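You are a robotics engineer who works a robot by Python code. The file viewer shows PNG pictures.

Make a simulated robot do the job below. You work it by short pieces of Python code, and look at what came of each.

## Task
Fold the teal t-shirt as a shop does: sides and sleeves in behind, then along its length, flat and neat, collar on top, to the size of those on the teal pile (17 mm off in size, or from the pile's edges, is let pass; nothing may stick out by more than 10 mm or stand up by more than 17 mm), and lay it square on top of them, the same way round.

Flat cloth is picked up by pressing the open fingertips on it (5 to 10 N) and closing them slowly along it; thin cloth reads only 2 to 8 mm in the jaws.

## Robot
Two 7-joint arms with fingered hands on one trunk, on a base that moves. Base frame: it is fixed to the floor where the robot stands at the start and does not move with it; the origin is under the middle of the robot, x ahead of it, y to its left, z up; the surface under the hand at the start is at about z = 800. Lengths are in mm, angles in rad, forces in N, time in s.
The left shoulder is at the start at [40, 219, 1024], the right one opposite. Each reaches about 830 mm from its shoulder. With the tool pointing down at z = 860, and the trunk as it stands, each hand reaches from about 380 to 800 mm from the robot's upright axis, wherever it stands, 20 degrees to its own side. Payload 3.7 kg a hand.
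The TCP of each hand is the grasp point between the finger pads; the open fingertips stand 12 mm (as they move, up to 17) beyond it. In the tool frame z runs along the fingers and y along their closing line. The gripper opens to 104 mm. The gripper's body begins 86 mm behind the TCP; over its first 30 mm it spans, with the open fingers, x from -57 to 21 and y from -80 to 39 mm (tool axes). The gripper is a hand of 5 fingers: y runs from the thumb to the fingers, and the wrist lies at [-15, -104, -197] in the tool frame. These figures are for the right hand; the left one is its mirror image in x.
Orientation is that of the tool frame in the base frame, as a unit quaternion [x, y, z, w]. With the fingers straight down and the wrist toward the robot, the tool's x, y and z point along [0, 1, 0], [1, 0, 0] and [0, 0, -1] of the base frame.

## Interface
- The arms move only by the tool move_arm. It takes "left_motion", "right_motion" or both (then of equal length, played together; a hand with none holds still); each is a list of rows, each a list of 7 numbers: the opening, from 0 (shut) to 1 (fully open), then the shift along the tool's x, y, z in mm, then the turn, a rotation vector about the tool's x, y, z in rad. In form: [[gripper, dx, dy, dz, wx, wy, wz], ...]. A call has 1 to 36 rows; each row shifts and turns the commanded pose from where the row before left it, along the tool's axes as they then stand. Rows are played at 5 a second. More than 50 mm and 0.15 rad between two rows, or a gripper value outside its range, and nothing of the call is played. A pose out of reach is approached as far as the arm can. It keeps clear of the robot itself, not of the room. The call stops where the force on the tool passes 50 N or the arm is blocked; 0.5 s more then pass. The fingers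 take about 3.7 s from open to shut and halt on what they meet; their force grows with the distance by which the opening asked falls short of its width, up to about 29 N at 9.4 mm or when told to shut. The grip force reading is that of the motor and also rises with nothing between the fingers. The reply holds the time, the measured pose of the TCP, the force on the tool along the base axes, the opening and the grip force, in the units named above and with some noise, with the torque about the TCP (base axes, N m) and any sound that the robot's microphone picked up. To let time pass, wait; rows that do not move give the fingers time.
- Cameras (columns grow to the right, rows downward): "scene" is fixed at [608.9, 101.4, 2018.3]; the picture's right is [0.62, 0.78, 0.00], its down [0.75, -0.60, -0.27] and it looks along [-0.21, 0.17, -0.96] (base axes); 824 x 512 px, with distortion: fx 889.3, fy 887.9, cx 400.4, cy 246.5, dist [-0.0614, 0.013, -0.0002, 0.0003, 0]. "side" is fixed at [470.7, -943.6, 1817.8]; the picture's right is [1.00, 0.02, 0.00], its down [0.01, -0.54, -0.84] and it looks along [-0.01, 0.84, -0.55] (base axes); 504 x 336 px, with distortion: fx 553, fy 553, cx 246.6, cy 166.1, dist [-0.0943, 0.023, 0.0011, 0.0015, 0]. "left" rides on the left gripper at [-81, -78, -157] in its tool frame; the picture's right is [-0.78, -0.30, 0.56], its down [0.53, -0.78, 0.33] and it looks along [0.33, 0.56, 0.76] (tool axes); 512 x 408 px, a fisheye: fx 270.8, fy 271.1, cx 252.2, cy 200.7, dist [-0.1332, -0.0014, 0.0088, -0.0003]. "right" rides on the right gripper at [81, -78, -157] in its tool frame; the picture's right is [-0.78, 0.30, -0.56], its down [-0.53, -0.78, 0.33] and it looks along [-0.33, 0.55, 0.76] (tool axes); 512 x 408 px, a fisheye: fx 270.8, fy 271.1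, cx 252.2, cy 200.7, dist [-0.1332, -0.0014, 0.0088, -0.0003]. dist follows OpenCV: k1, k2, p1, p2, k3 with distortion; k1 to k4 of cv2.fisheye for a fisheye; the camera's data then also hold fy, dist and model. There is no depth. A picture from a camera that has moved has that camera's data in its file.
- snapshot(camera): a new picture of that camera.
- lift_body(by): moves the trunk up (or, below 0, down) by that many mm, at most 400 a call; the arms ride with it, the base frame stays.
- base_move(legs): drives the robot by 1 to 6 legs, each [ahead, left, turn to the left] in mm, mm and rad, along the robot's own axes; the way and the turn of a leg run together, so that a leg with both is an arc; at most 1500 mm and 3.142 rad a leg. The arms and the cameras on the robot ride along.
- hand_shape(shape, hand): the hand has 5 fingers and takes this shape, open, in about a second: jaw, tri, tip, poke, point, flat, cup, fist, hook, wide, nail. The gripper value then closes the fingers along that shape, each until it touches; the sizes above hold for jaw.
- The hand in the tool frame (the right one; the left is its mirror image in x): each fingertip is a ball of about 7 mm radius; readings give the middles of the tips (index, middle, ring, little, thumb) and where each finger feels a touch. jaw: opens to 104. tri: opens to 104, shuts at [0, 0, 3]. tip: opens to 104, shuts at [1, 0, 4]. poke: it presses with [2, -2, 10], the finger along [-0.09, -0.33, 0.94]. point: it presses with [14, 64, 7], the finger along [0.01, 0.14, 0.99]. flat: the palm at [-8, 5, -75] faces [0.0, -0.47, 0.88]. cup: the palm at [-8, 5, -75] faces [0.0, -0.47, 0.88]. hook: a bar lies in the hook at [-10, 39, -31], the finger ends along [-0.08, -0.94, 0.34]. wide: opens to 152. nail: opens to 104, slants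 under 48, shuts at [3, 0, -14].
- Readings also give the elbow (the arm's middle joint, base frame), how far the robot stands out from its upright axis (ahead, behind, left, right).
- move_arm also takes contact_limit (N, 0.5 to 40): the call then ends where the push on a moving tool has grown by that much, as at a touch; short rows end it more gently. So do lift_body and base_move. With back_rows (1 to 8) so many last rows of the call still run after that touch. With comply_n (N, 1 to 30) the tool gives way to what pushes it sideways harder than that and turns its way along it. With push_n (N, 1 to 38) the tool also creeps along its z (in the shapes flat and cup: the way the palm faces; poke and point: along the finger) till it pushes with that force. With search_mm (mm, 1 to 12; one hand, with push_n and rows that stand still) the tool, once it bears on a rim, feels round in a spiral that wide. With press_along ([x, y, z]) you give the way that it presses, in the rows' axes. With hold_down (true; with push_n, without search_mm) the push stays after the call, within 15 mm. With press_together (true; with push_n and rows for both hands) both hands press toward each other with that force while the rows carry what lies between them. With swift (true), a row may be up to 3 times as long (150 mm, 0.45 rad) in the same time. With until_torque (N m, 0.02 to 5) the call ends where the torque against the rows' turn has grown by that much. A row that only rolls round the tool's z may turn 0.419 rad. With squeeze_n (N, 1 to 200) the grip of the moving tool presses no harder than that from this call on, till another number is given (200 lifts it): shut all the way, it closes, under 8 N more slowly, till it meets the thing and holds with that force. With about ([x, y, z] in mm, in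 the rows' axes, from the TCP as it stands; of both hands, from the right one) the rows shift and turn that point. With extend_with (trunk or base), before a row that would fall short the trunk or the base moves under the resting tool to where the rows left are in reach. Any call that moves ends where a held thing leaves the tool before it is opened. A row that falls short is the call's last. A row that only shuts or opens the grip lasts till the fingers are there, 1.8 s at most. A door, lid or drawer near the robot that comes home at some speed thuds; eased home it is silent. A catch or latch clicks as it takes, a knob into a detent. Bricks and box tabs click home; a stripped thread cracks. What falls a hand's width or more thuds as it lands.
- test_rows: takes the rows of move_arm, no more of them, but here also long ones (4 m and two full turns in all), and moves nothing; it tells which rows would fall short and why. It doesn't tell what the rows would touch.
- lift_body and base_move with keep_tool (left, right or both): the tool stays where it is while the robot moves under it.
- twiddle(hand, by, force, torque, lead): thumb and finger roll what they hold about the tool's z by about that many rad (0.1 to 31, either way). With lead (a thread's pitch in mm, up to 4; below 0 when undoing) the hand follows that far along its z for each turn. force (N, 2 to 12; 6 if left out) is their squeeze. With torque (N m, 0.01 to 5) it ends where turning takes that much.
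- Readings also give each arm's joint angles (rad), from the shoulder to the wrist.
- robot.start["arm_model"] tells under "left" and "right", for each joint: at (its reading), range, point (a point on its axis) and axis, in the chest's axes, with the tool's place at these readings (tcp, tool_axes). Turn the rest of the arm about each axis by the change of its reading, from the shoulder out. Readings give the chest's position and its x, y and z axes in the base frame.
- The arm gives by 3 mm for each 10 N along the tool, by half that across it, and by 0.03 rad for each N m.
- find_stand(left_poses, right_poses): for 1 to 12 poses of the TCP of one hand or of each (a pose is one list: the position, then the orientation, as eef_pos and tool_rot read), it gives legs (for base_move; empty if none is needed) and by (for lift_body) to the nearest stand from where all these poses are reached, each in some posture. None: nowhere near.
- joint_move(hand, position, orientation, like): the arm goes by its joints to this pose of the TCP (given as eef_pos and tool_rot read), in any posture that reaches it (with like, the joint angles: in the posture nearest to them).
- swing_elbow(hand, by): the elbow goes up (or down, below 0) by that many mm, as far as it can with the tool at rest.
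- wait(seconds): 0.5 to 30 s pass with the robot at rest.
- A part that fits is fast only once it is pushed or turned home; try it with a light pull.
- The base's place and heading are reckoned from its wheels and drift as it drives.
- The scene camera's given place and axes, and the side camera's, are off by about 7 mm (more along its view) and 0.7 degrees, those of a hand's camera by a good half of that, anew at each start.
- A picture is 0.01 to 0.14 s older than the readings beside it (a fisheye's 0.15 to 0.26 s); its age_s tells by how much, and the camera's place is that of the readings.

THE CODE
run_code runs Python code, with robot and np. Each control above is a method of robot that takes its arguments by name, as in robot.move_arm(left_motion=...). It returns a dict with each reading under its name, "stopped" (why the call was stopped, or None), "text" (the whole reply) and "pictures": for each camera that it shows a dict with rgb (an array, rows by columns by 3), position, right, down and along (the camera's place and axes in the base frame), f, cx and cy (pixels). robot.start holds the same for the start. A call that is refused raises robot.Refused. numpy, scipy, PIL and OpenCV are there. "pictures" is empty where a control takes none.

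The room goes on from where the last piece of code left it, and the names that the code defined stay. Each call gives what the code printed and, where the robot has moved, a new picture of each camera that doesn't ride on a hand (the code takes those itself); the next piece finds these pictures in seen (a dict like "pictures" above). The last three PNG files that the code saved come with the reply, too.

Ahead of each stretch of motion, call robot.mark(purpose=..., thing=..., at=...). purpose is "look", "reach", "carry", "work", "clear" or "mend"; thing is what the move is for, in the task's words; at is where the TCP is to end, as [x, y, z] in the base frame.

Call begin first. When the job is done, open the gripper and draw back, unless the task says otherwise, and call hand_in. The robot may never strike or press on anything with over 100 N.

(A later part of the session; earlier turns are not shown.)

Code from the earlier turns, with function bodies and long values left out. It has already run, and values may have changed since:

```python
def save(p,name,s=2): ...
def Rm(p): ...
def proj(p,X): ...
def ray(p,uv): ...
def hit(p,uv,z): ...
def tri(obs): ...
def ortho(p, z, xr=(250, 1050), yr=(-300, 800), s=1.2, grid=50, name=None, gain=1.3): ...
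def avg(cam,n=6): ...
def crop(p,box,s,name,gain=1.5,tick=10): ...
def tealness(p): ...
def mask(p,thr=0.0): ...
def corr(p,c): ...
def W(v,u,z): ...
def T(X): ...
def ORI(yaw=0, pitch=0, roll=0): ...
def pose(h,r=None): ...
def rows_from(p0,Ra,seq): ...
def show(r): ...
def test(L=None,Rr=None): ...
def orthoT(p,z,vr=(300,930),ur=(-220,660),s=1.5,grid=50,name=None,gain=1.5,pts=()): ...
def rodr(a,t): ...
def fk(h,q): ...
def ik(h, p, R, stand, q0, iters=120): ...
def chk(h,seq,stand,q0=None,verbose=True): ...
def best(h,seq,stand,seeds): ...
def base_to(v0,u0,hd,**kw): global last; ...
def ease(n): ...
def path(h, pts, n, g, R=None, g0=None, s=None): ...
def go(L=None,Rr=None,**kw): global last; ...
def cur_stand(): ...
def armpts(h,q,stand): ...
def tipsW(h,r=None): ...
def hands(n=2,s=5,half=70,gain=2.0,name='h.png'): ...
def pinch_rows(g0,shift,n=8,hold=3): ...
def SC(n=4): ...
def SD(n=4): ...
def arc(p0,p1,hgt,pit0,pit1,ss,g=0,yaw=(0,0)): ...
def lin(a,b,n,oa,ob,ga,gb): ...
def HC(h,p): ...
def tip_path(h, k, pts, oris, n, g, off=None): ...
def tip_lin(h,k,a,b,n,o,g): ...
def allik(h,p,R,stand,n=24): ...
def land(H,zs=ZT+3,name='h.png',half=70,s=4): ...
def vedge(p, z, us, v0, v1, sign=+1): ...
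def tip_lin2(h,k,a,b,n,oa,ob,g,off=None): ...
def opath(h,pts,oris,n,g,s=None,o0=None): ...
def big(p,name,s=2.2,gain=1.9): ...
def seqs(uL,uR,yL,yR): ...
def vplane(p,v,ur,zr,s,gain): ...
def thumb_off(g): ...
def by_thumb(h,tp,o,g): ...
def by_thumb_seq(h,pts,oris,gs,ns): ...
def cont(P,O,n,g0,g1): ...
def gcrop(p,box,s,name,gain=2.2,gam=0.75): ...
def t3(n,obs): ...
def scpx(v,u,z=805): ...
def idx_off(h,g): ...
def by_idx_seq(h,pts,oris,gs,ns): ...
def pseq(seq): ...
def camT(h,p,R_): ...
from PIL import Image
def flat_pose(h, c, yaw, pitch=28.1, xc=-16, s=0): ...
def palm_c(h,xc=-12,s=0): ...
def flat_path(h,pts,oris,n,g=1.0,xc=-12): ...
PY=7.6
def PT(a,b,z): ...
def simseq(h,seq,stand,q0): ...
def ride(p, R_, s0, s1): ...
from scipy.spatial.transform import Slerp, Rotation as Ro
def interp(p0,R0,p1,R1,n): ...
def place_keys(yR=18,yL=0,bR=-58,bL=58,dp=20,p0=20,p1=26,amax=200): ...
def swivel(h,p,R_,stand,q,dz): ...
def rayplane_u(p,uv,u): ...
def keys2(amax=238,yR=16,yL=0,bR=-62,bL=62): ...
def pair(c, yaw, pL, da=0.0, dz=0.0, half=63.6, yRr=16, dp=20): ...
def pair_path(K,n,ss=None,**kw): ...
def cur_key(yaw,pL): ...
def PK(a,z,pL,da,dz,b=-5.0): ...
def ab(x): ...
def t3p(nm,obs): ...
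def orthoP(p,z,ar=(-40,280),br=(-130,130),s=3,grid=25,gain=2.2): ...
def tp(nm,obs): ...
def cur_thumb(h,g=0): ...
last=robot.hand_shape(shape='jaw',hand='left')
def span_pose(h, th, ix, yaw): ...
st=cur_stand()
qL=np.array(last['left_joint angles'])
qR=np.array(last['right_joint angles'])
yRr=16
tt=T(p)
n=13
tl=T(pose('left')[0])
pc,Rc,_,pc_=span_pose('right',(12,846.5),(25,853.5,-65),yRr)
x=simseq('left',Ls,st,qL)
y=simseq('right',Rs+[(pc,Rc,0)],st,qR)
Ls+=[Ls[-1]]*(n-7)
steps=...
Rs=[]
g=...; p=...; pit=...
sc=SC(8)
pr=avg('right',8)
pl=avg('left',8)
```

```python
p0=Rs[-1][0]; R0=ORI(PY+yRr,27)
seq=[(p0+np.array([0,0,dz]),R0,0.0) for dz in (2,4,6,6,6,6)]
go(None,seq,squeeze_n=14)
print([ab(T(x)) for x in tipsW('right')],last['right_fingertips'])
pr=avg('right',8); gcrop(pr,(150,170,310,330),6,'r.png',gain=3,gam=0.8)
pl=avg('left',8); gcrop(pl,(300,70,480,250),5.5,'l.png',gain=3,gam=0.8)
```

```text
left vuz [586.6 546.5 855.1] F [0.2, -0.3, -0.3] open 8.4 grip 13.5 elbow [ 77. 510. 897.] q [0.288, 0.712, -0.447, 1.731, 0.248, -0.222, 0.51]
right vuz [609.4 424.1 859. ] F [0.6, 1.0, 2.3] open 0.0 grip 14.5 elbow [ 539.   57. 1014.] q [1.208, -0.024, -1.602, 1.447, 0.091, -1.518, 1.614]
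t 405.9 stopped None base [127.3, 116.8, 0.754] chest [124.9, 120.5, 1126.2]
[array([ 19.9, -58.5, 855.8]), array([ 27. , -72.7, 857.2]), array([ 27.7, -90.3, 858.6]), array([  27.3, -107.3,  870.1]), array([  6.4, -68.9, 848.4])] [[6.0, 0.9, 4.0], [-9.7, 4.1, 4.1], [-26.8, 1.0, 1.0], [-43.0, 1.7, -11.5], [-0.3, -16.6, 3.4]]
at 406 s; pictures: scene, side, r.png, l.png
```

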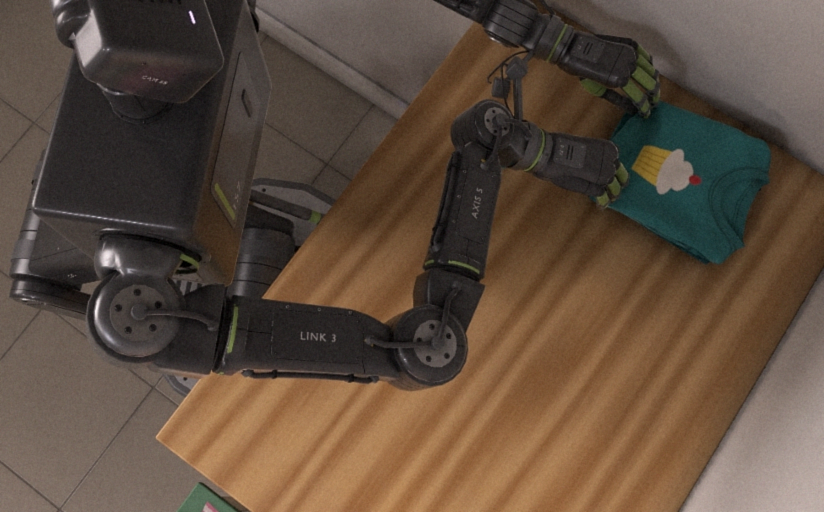

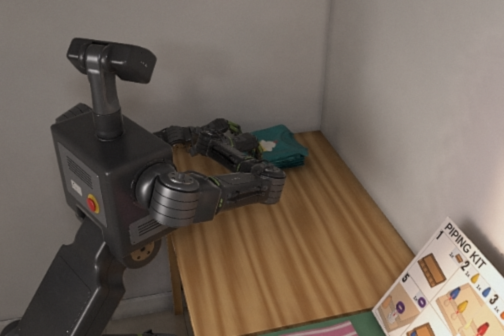

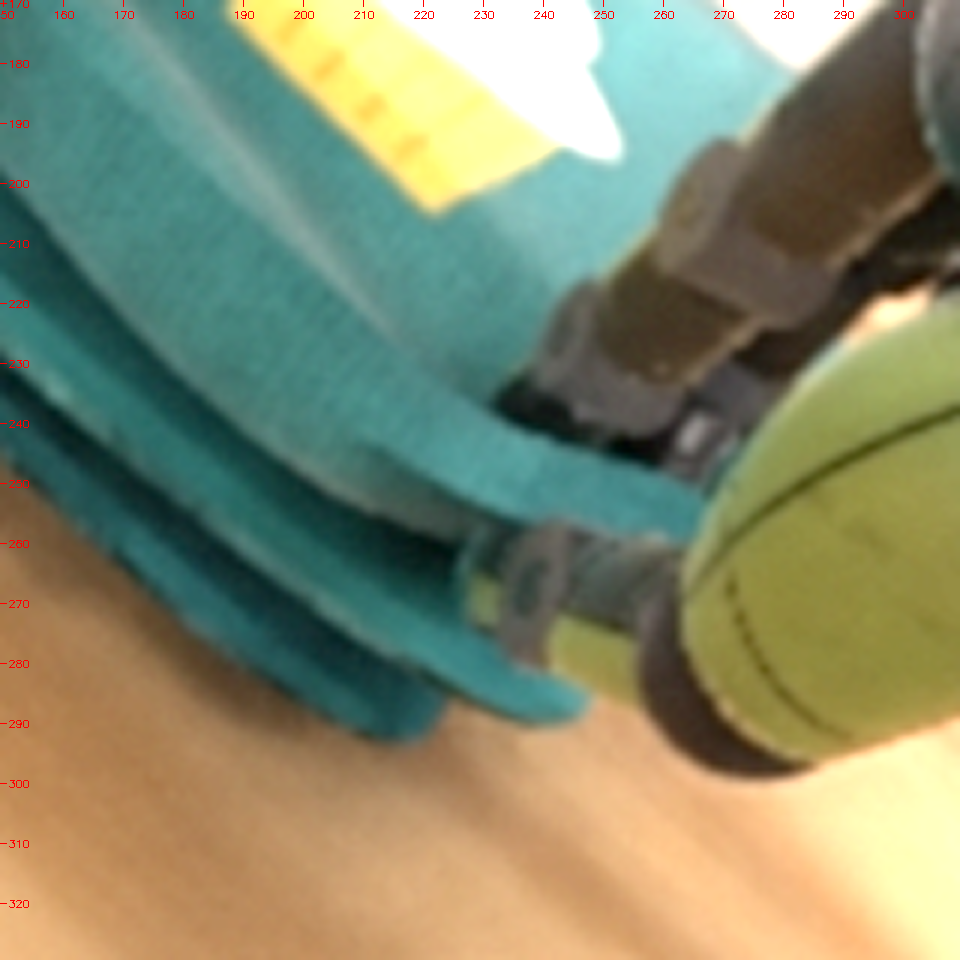

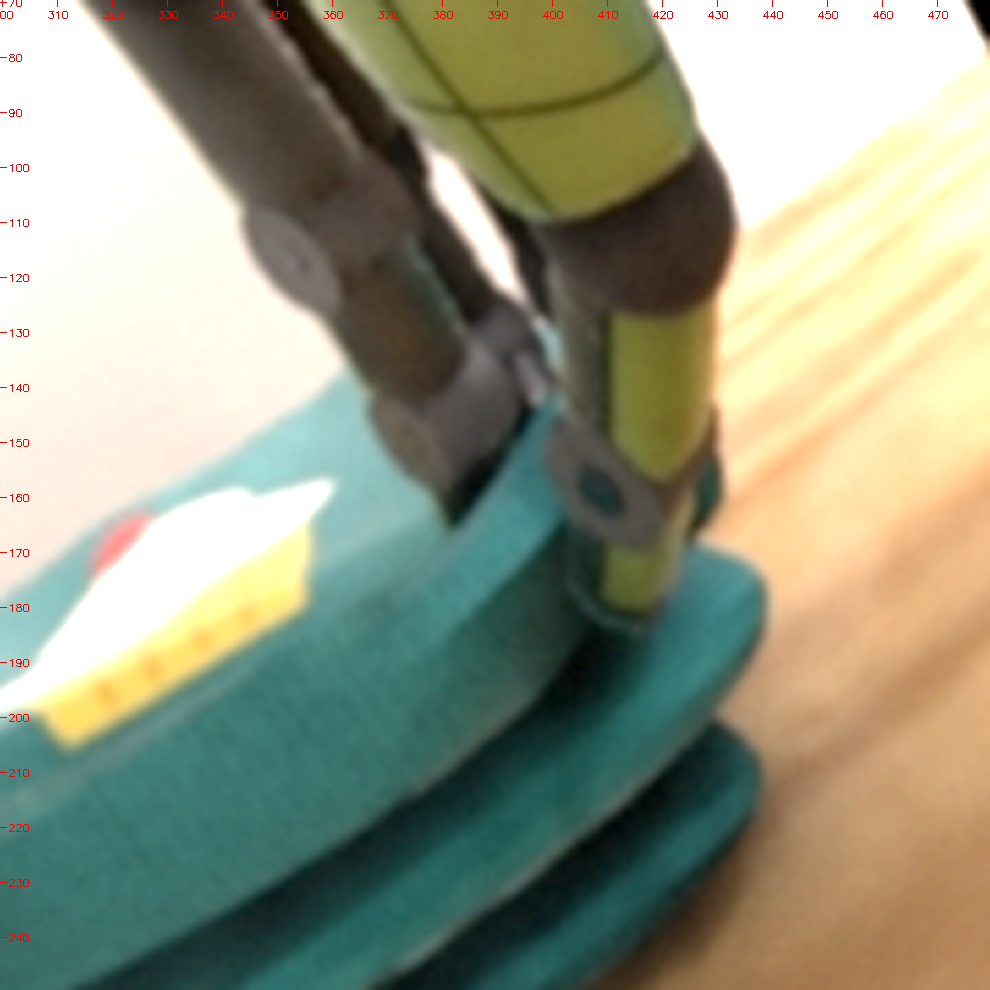

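```python
k0=cur_key(7.6,48); print(np.round(k0,1), ab(k0[:3]))
kw=dict(dp=-21,half=62.6)
K=[k0,PK(30,880,47,-8,-4.5,b=-3),PK(62,918,47,-8,-5,b=-3)]
L,Rr2=pair_path(K,9,**kw)
robot.mark(purpose='mend',thing='teal t-shirt (lift and lay it again)',at=list(map(float,W(*PT(230,-3,1045)))))
x=simseq('left',L,cur_stand(),last['left_joint angles']); print(np.round(x[-1][3]))
go(L,Rr2)
print(last['right_fingertips'],last['left_fingertips'])
pr=avg('right',6); big(pr,'r.png',s=2,gain=2.6)
pl=avg('left',6); big(pl,'l.png',s=2,gain=2.6)
```

```text
half 62.1
[598.  485.3 857.    7.6  48.   -6.5  -3.9] [ 15.8  -2.8 857. ]
[226. 240. 844.]
Traceback (most recent call last):
  File "code201", line 8, in <module>
    go(L,Rr2)
    ~~^^^^^^^
  File "code9", line 25, in go
    last=robot.move_arm(**kw); show(last); return last
Refused: row 1 steps farther than a row can; nothing moved
at 406 s; pictures: scene, side
```

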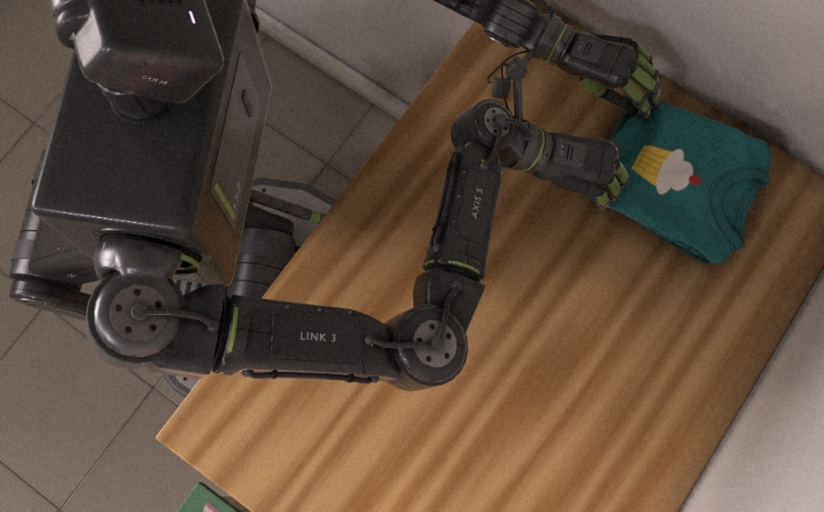

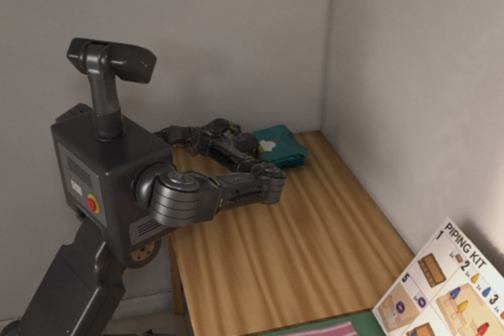

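```python
print(K)
for a,b in zip(L,Rr2): print(np.round(T(a[0]),1),np.round(T(b[0]),1),np.round(np.degrees((pose('left')[1].inv()*a[1]).as_rotvec()),1),np.round(np.degrees((pose('right')[1].inv()*b[1]).as_rotvec()),1))
print(T(pose('left')[0]),T(pose('right')[0]))
print(cur_stand(), last['left_joint angles'])
```

```text
[[np.float64(598.0299797176884), np.float64(485.29868726266017), np.float64(857.05), 7.6, 48, np.float64(-6.460241880305195), np.float64(-3.8999999999999773)], [np.float64(612.1332353783176), np.float64(486.9940450869591), 880, 7.6, 47, -8, -4.5], [np.float64(643.852132666367), np.float64(491.226249575187), 918, 7.6, 47, -8, -5]]
[587.7 547.1 857.4] [610.9 423.8 861.3] [-25.9   9.4 -39.4] [-25.7   9.6 -39.1]
[591.  547.4 863.4] [614.7 424.3 867.6] [-25.6   9.5 -39.4] [-25.3   9.7 -39. ]
[596. 548. 872.] [620.3 425.  876.3] [-25.2   9.7 -39.3] [-24.9   9.8 -39. ]
[602.8 548.9 881.7] [627.2 425.8 886.3] [-25.1   9.7 -39.3] [-24.8   9.8 -39. ]
[610.4 549.9 891.7] [634.9 426.8 896.5] [-25.1   9.7 -39.3] [-24.8   9.8 -39. ]
[618.  550.9 901. ] [642.5 427.8 905.8] [-25.1   9.7 -39.3] [-24.8   9.8 -39. ]
[624.9 551.8 908.5] [649.3 428.8 913.5] [-25.1   9.7 -39.3] [-24.8   9.8 -39. ]
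[629.7 552.5 913.6] [654.2 429.4 918.6] [-25.1   9.7 -39.3] [-24.8   9.8 -39. ]
[631.6 552.7 915.5] [656.1 429.7 920.5] [-25.1   9.7 -39.3] [-24.8   9.8 -39. ]
[586.61181265 546.45069427 855.1       ] [609.44814679 424.14668026 859.        ]
(np.float64(153.81241013053554), np.float64(80.386581528486), np.float64(26.821017752864073), 1126.2) [0.288, 0.712, -0.447, 1.731, 0.248, -0.222, 0.51]
at 406 s; pictures: none, as the robot has not moved
```

```python
import types
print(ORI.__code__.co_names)
bad=R0
R0=Ro.from_matrix(np.array([[0,1,0],[1,0,0],[0,0,-1]],float).T)
print('check',np.round(np.degrees((pose('right')[1].inv()*ORI(PY+16,27)).as_rotvec()),2),np.round(np.degrees((pose('left')[1].inv()*ORI(PY,48)).as_rotvec()),2))
def allnames(c):
    s=set(c.co_names)
    for k in c.co_consts:
        if isinstance(k,types.CodeType): s|=allnames(k)
    return s
G=globals()
for fn in [W,T,ORI,pose,go,rows_from,test,opath,by_thumb_seq,by_idx_seq,thumb_off,idx_off,tipsW,base_to,cur_stand,ik,show,ease,SC,SD,HC,proj,hit,flat_pose,flat_path,palm_c,pair,pair_path,PK,PT,span_pose]:
    print(fn.__name__,[n_ for n_ in allnames(fn.__code__) if n_ in G and not callable(G[n_]) and not isinstance(G[n_],types.ModuleType)])
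```

```text
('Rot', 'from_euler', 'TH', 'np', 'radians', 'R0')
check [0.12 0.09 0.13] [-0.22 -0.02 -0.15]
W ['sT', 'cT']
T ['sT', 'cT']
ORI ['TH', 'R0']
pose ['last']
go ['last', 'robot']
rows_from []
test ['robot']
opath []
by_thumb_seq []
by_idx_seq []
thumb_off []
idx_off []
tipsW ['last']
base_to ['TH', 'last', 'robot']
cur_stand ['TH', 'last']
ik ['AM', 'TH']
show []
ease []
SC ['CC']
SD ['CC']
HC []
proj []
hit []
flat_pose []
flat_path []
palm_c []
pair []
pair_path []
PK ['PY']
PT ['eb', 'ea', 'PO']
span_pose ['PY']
at 406 s; pictures: none, as the robot has not moved
```

```python
L,Rr2=pair_path(K,9,dp=-21,half=62.6)
x=simseq('left',L,cur_stand(),last['left_joint angles']); print(np.round(x[-1][3]))
assert x[-1][3][1]<570 and x[-1][3][2]>870
go(L,Rr2)
print(last['right_fingertips'],last['left_fingertips'])
pr=avg('right',6); big(pr,'r.png',s=2,gain=2.6)
pl=avg('left',6); big(pl,'l.png',s=2,gain=2.6)
```

```text
[126. 536. 927.]
left vuz [631.4 553.1 916.1] F [0.9, -0.2, 0.0] open 8.4 grip 13.8 elbow [125. 536. 927.] q [0.545, 0.726, -0.571, 1.698, 0.323, -0.365, 0.552]
right vuz [656.2 429.6 920. ] F [-0.1, 0.7, 0.1] open 0.0 grip 6.3 elbow [ 554.   55. 1051.] q [1.323, 0.005, -1.497, 1.393, 0.216, -1.463, 1.487]
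t 408.2 stopped None base [127.3, 116.8, 0.754] chest [125.5, 120.7, 1126.4]
[[6.0, 2.0, 3.8], [-11.8, 2.7, 5.1], [-26.7, -0.3, 1.3], [-43.0, 1.7, -11.5], [0.2, -16.5, 3.7]] [[-6.1, 11.3, 3.3], [11.0, 11.7, 3.4], [26.8, 7.1, 0.1], [42.1, 8.2, -12.0], [-2.6, -4.0, -0.1]]
at 408 s; pictures: scene, side, r.png, l.png
```

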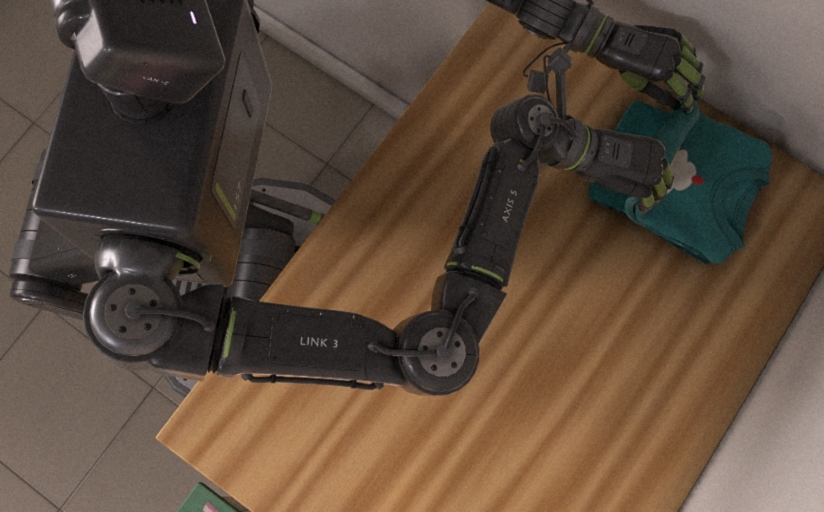

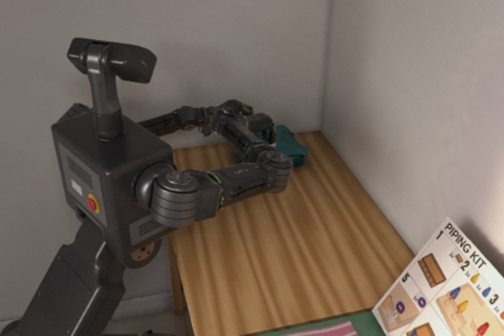

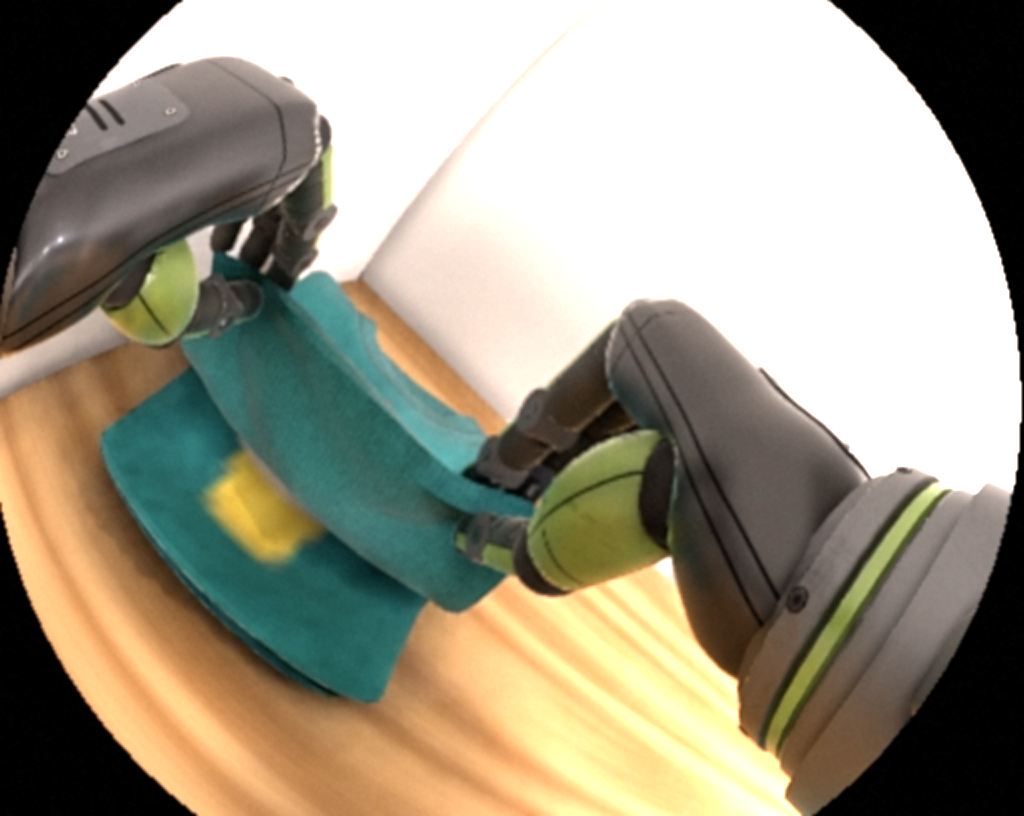

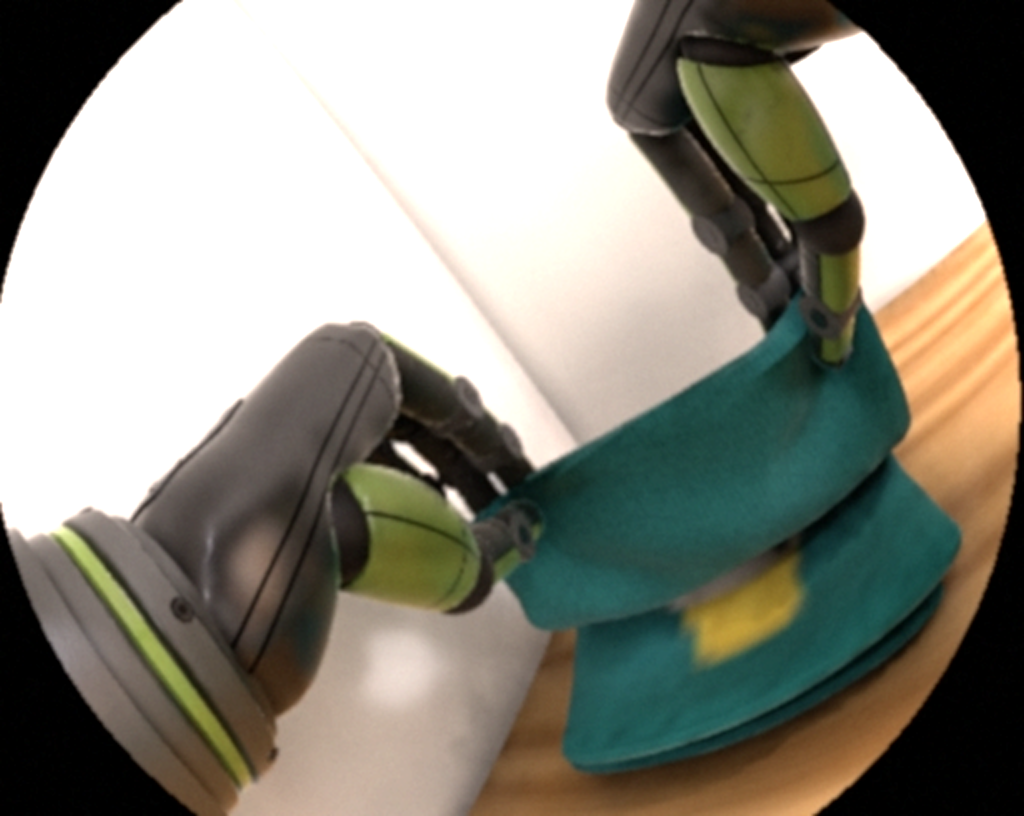

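```python
go(None,[Rr2[-1]]*4,squeeze_n=26)
print(last['right_fingertips']); print([l for l in last['text'].split('\n') if 'touch' in l or 'right_' in l])
```

```text
left vuz [631.5 552.7 915.6] F [0.8, 0.0, -0.4] open 8.4 grip 14.1 elbow [125. 536. 926.] q [0.543, 0.723, -0.571, 1.698, 0.321, -0.365, 0.552]
right vuz [656.4 429.7 920.7] F [0.3, 0.5, -0.1] open 0.0 grip 11.5 elbow [ 555.   52. 1050.] q [1.323, 0.012, -1.492, 1.4, 0.22, -1.452, 1.485]
t 409.1 stopped None base [127.3, 116.8, 0.754] chest [125.5, 120.7, 1126.4]
[[9.4, 2.2, 4.1], [-11.8, 2.7, 5.1], [-26.7, -0.3, 1.3], [-43.0, 1.7, -11.5], [0.0, -15.4, 4.2]]
['right_eef_pos: [508.6, 597.4, 920.7]', 'right_tool_rot: [0.412, 0.883, 0.204, 0.092]', 'right_wrist_force: [0.3, 0.5, -0.1]', 'right_mean force: [0.16, 0.47, -0.05]', 'right_ft_torque: [0.0, 0.08, 0.01]', 'right_opening: 0.0', 'right_grip_force: 11.5', 'right_shape: jaw', 'right_fingertips: [[9.4, 2.2, 4.1], [-11.8, 2.7, 5.1], [-26.7, -0.3, 1.3], [-43.0, 1.7, -11.5], [0.0, -15.4, 4.2]]', 'right_joint angles: [1.323, 0.012, -1.492, 1.4, 0.22, -1.452, 1.485]', 'right_elbow: [517.8, 206.9, 1050.0]']
at 409 s; pictures: scene, side
```

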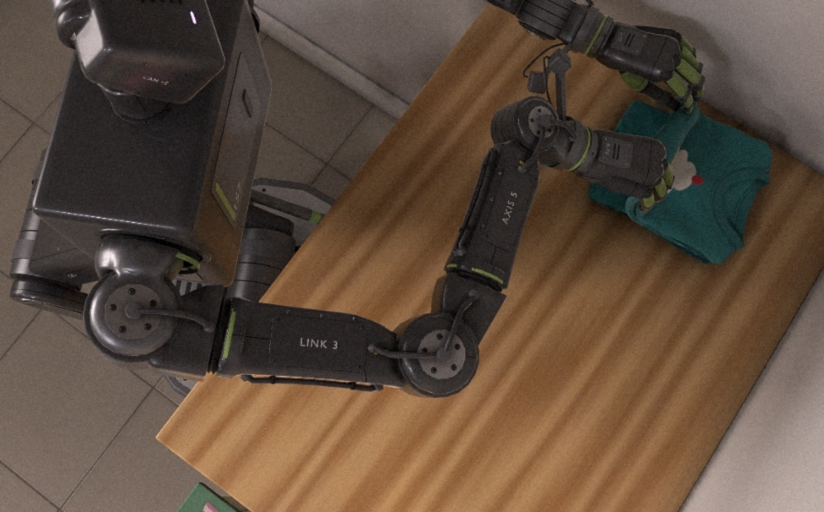

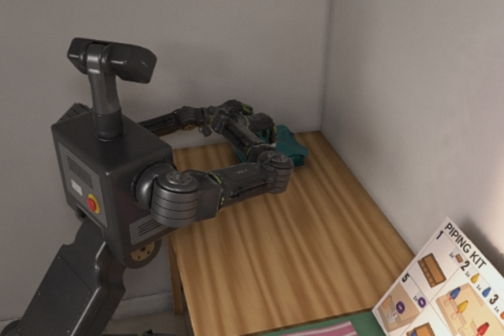

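```python
k0=cur_key(7.6,47)
K=[k0,PK(115,976,47,-8,-5,b=-3),PK(178,1027,48,-8,-5,b=-3),PK(232,1048,50,-8,-5,b=-3)]
L,Rr2=pair_path(K,18,dp=-21,half=62.6)
x=simseq('left',L,cur_stand(),last['left_joint angles']); y=simseq('right',Rr2,cur_stand(),last['right_joint angles'])
print(np.round(x[-1][3]),np.round(y[-1][0],2),y[-1][1],np.round(T(L[-1][0])),min(np.linalg.norm(camT('left',*a[:2])-camT('right',*b[:2])) for a,b in zip(L,Rr2)))
test(L,Rr2)
```

```text
half 62.6
[ 294.  524. 1048.] [ 1.58 -0.15 -1.33  0.61  0.46 -0.96  1.04] 0.10277243852124089 [ 800.  575. 1046.] 65.25133722887966
every row is in reach
left fingertips at the last pose, as now bent (base frame): [[618.0, 775.0, 1053.0], [610.0, 791.0, 1053.0], [599.0, 803.0, 1051.0], [585.0, 813.0, 1060.0], [604.0, 774.0, 1043.0]]
right fingertips at the last pose, as now bent (base frame): [[660.0, 676.0, 1048.0], [675.0, 660.0, 1048.0], [681.0, 646.0, 1050.0], [688.0, 631.0, 1062.0], [654.0, 659.0, 1039.0]]
at 410 s; pictures: scene, side
```

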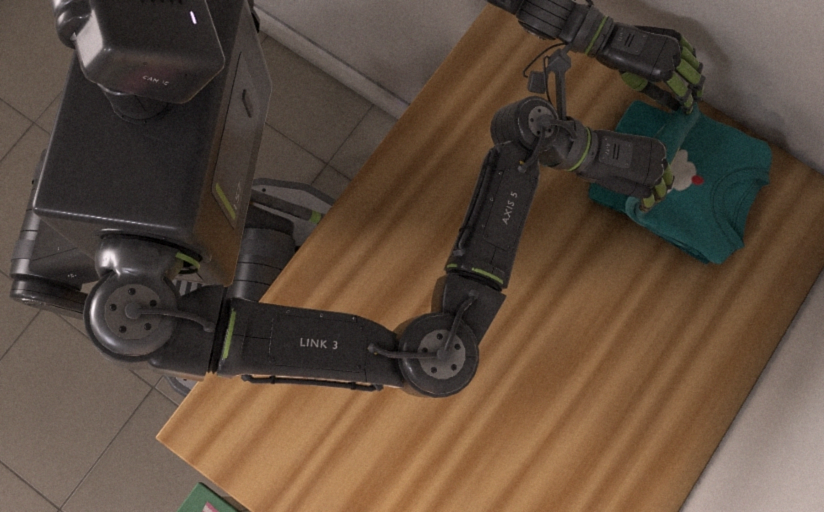

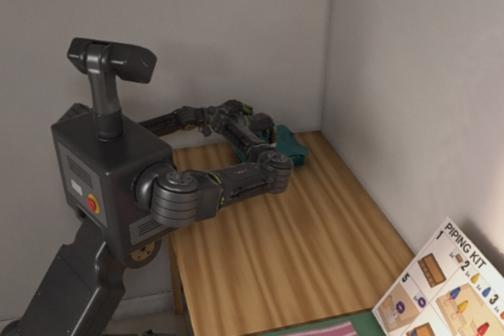

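```python
go(L,Rr2)
print(last['right_fingertips'],last['left_fingertips'])
robot.wait(seconds=0.5) if False else None
pr=avg('right',6); big(pr,'r.png',s=2,gain=2.4)
pl=avg('left',6); big(pl,'l.png',s=2,gain=2.4)
sd=SD(8); gcrop(sd,(220,50,370,200),6,'d.png',gain=2.4,gam=0.8)
sc=SC(6)
```

```text
left vuz [ 799.7  574.6 1045.5] F [0.8, 0.1, -0.5] open 8.4 grip 14.2 elbow [ 291.  523. 1046.] q [1.255, 0.428, -0.963, 0.976, 0.805, -0.265, 0.243]
right vuz [ 824.8  452.2 1050.3] F [0.1, 0.6, -0.2] open 0.0 grip 11.8 elbow [ 539.   93. 1146.] q [1.627, -0.124, -1.464, 0.635, 0.564, -0.949, 1.096]
t 414.2 stopped None base [127.3, 116.8, 0.754] chest [127.1, 121.6, 1126.2]
[[4.7, 3.5, 4.4], [-11.8, 2.7, 5.1], [-26.7, -0.3, 1.3], [-43.0, 1.7, -11.5], [0.5, -15.1, 3.6]] [[-6.1, 11.3, 3.3], [10.7, 10.4, 2.9], [26.8, 7.1, 0.1], [42.1, 8.2, -12.0], [-2.6, -4.0, -0.1]]
at 415 s; pictures: scene, side, r.png, l.png, d.png
```

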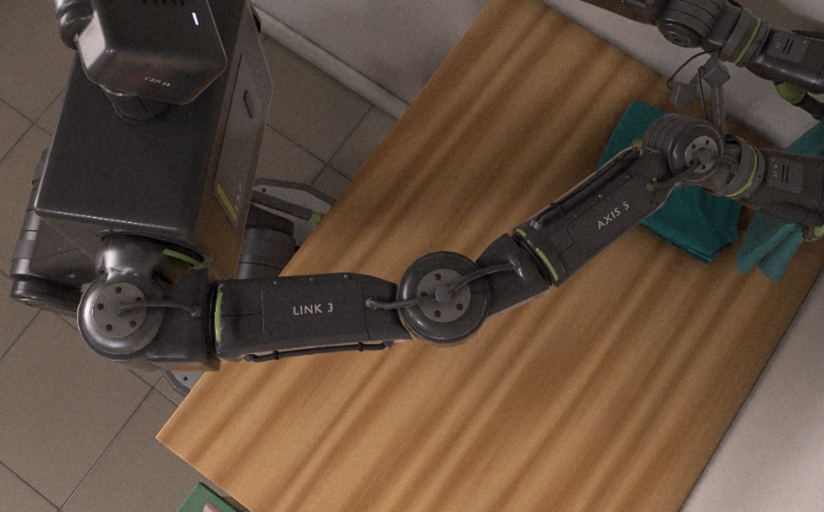

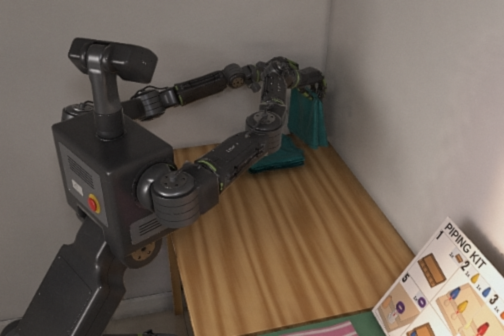

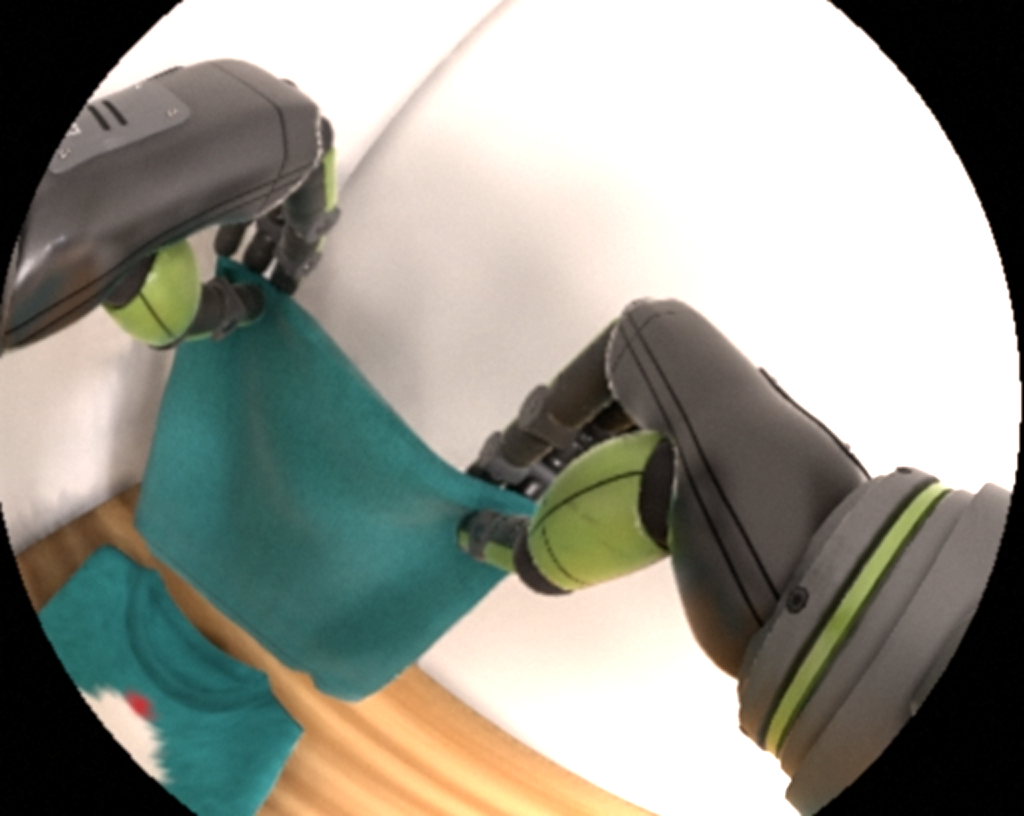

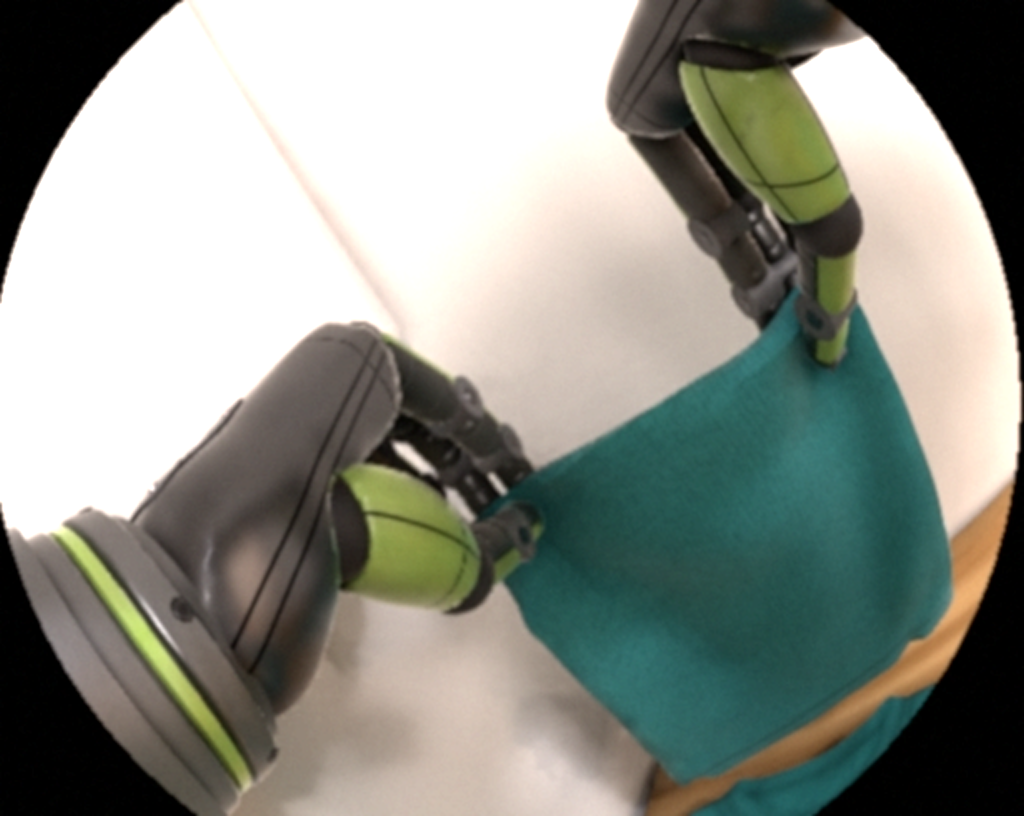

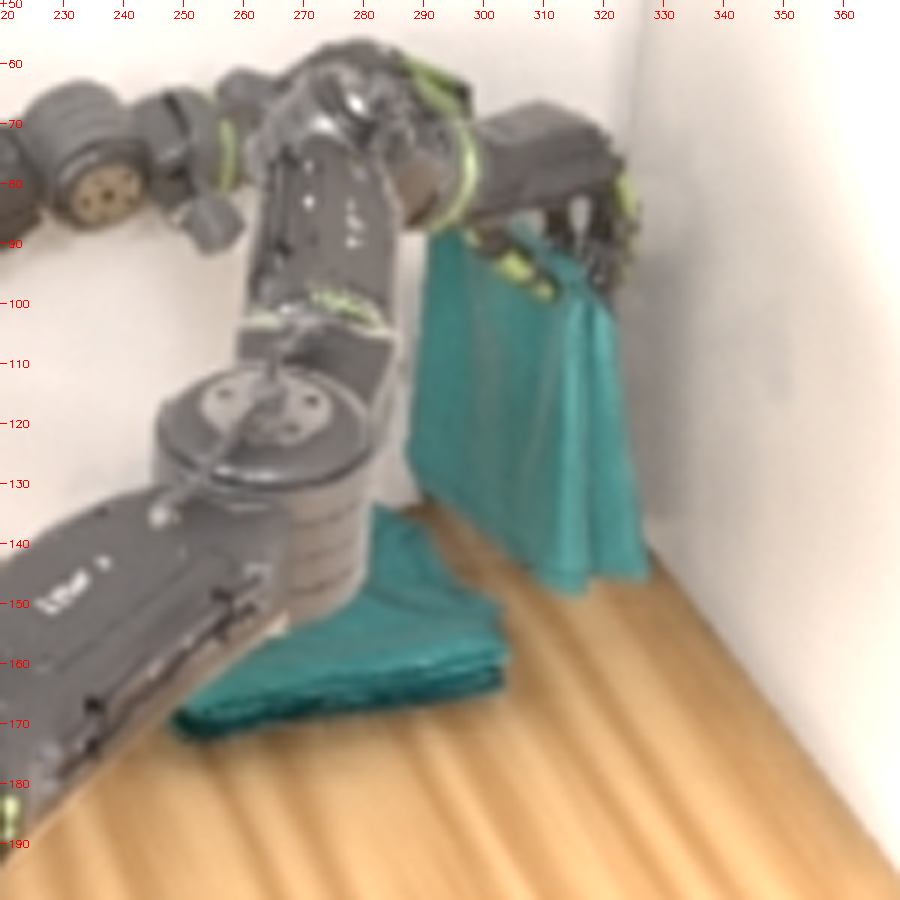

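```python
sc=SC(8); pl=avg('left',6); pr=avg('right',6); sd=SD(8); hl=HC('left',pl); hr=HC('right',pr)
gcrop(sc,(710,180,824,300),8,'s.png',gain=3,gam=0.75)
gcrop(sd,(280,110,340,160),16,'d.png',gain=2.6,gam=0.8)
gcrop(pr,(50,230,230,370),5.5,'r.png',gain=2.8,gam=0.8)
```

```text
at 415 s; pictures: s.png, d.png, r.png
```

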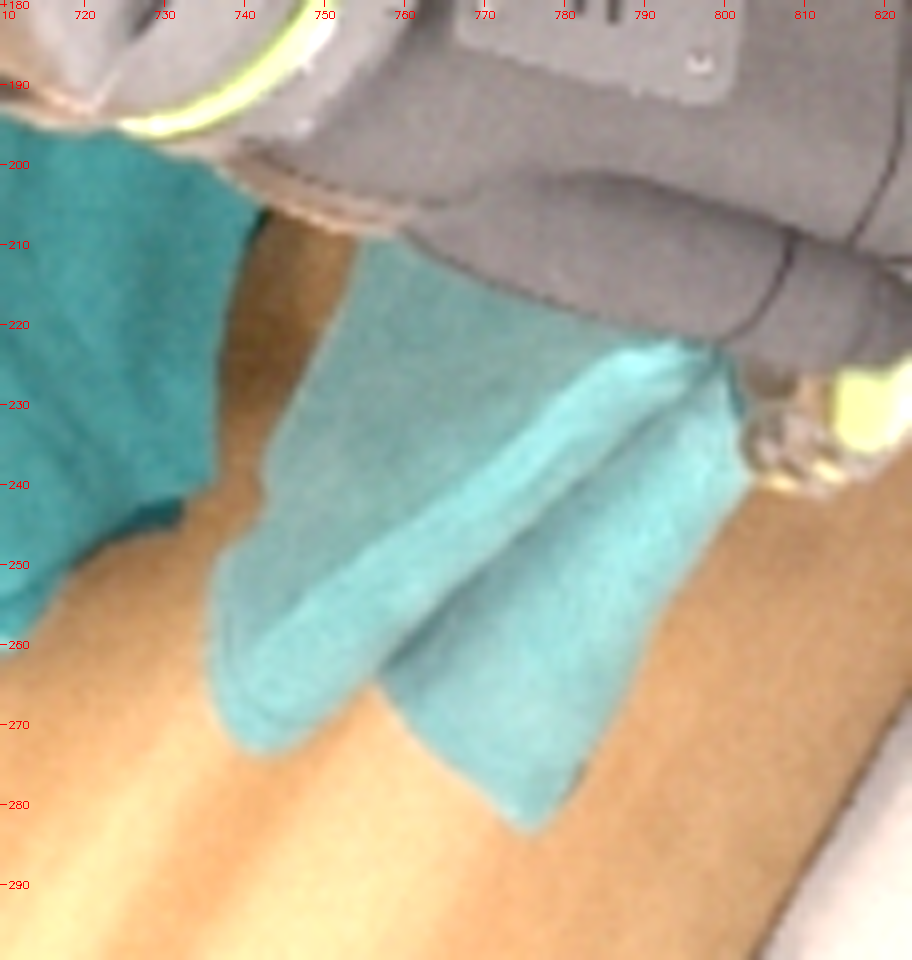

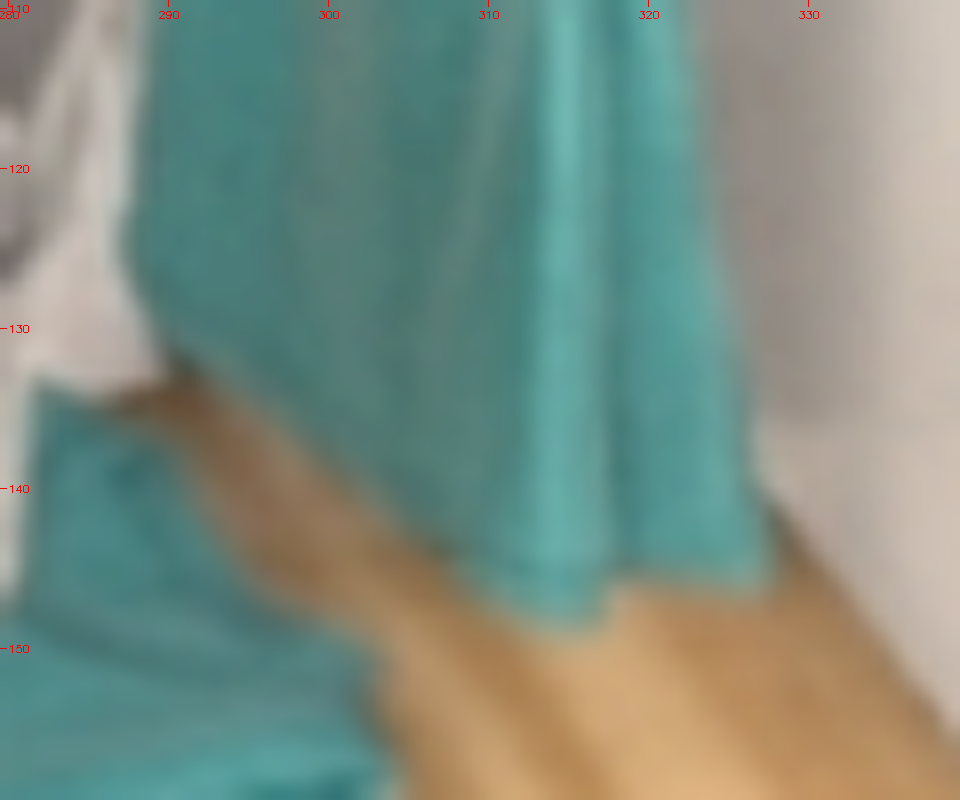

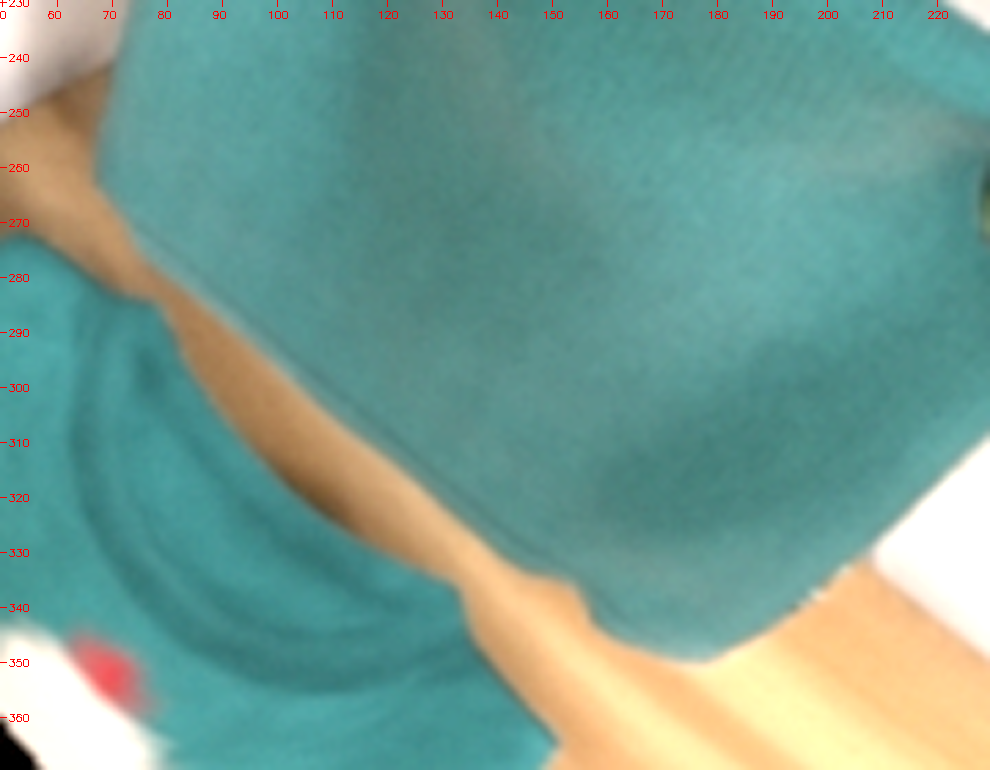

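```python
import inspect
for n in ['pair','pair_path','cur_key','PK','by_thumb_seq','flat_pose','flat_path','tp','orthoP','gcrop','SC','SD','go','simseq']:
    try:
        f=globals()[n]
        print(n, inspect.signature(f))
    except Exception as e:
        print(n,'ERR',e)
sc=SC(4); sd=SD(4)
print(type(sc), sc.keys() if hasattr(sc,'keys') else '')
print(pose('left')[0],pose('right')[0])
```

```text
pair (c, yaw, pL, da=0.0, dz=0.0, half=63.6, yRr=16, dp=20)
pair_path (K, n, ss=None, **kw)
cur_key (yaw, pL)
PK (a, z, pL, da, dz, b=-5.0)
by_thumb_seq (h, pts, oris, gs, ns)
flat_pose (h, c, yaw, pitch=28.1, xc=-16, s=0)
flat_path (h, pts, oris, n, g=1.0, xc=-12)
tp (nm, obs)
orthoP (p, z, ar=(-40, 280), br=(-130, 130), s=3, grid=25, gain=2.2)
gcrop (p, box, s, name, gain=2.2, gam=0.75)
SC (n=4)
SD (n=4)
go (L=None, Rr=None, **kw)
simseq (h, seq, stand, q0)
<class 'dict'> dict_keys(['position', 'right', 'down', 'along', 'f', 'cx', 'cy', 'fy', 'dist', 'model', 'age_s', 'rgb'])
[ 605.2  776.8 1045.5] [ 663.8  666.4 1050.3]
at 415 s; pictures: none, as the robot has not moved
```

```python
from PIL import Image
Image.fromarray(sc['rgb'].astype(np.uint8)).save('sc_full.png')
gcrop(sc,(600,130,824,400),4,'sc_c.png')
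gcrop(sd,(240,60,400,220),6,'sd_c.png')
print(T(pose('left')[0]),T(pose('right')[0]))
print(cur_key(7.6,50))
print(PK(232,1048,50,-8,-5,b=-3))
```

```text
[ 799.69913613  574.6012284  1045.5       ] [ 824.787181    452.15650616 1050.3       ]
half 62.3
[np.float64(812.2431585609236), np.float64(513.3788672812452), np.float64(1047.9), 7.6, 50, np.float64(-8.673562981377476), np.float64(-4.7999999999999545)]
[np.float64(812.358774509129), np.float64(513.7098359188979), 1048, 7.6, 50, -8, -5]
at 415 s; pictures: sc_full.png, sc_c.png, sd_c.png
```

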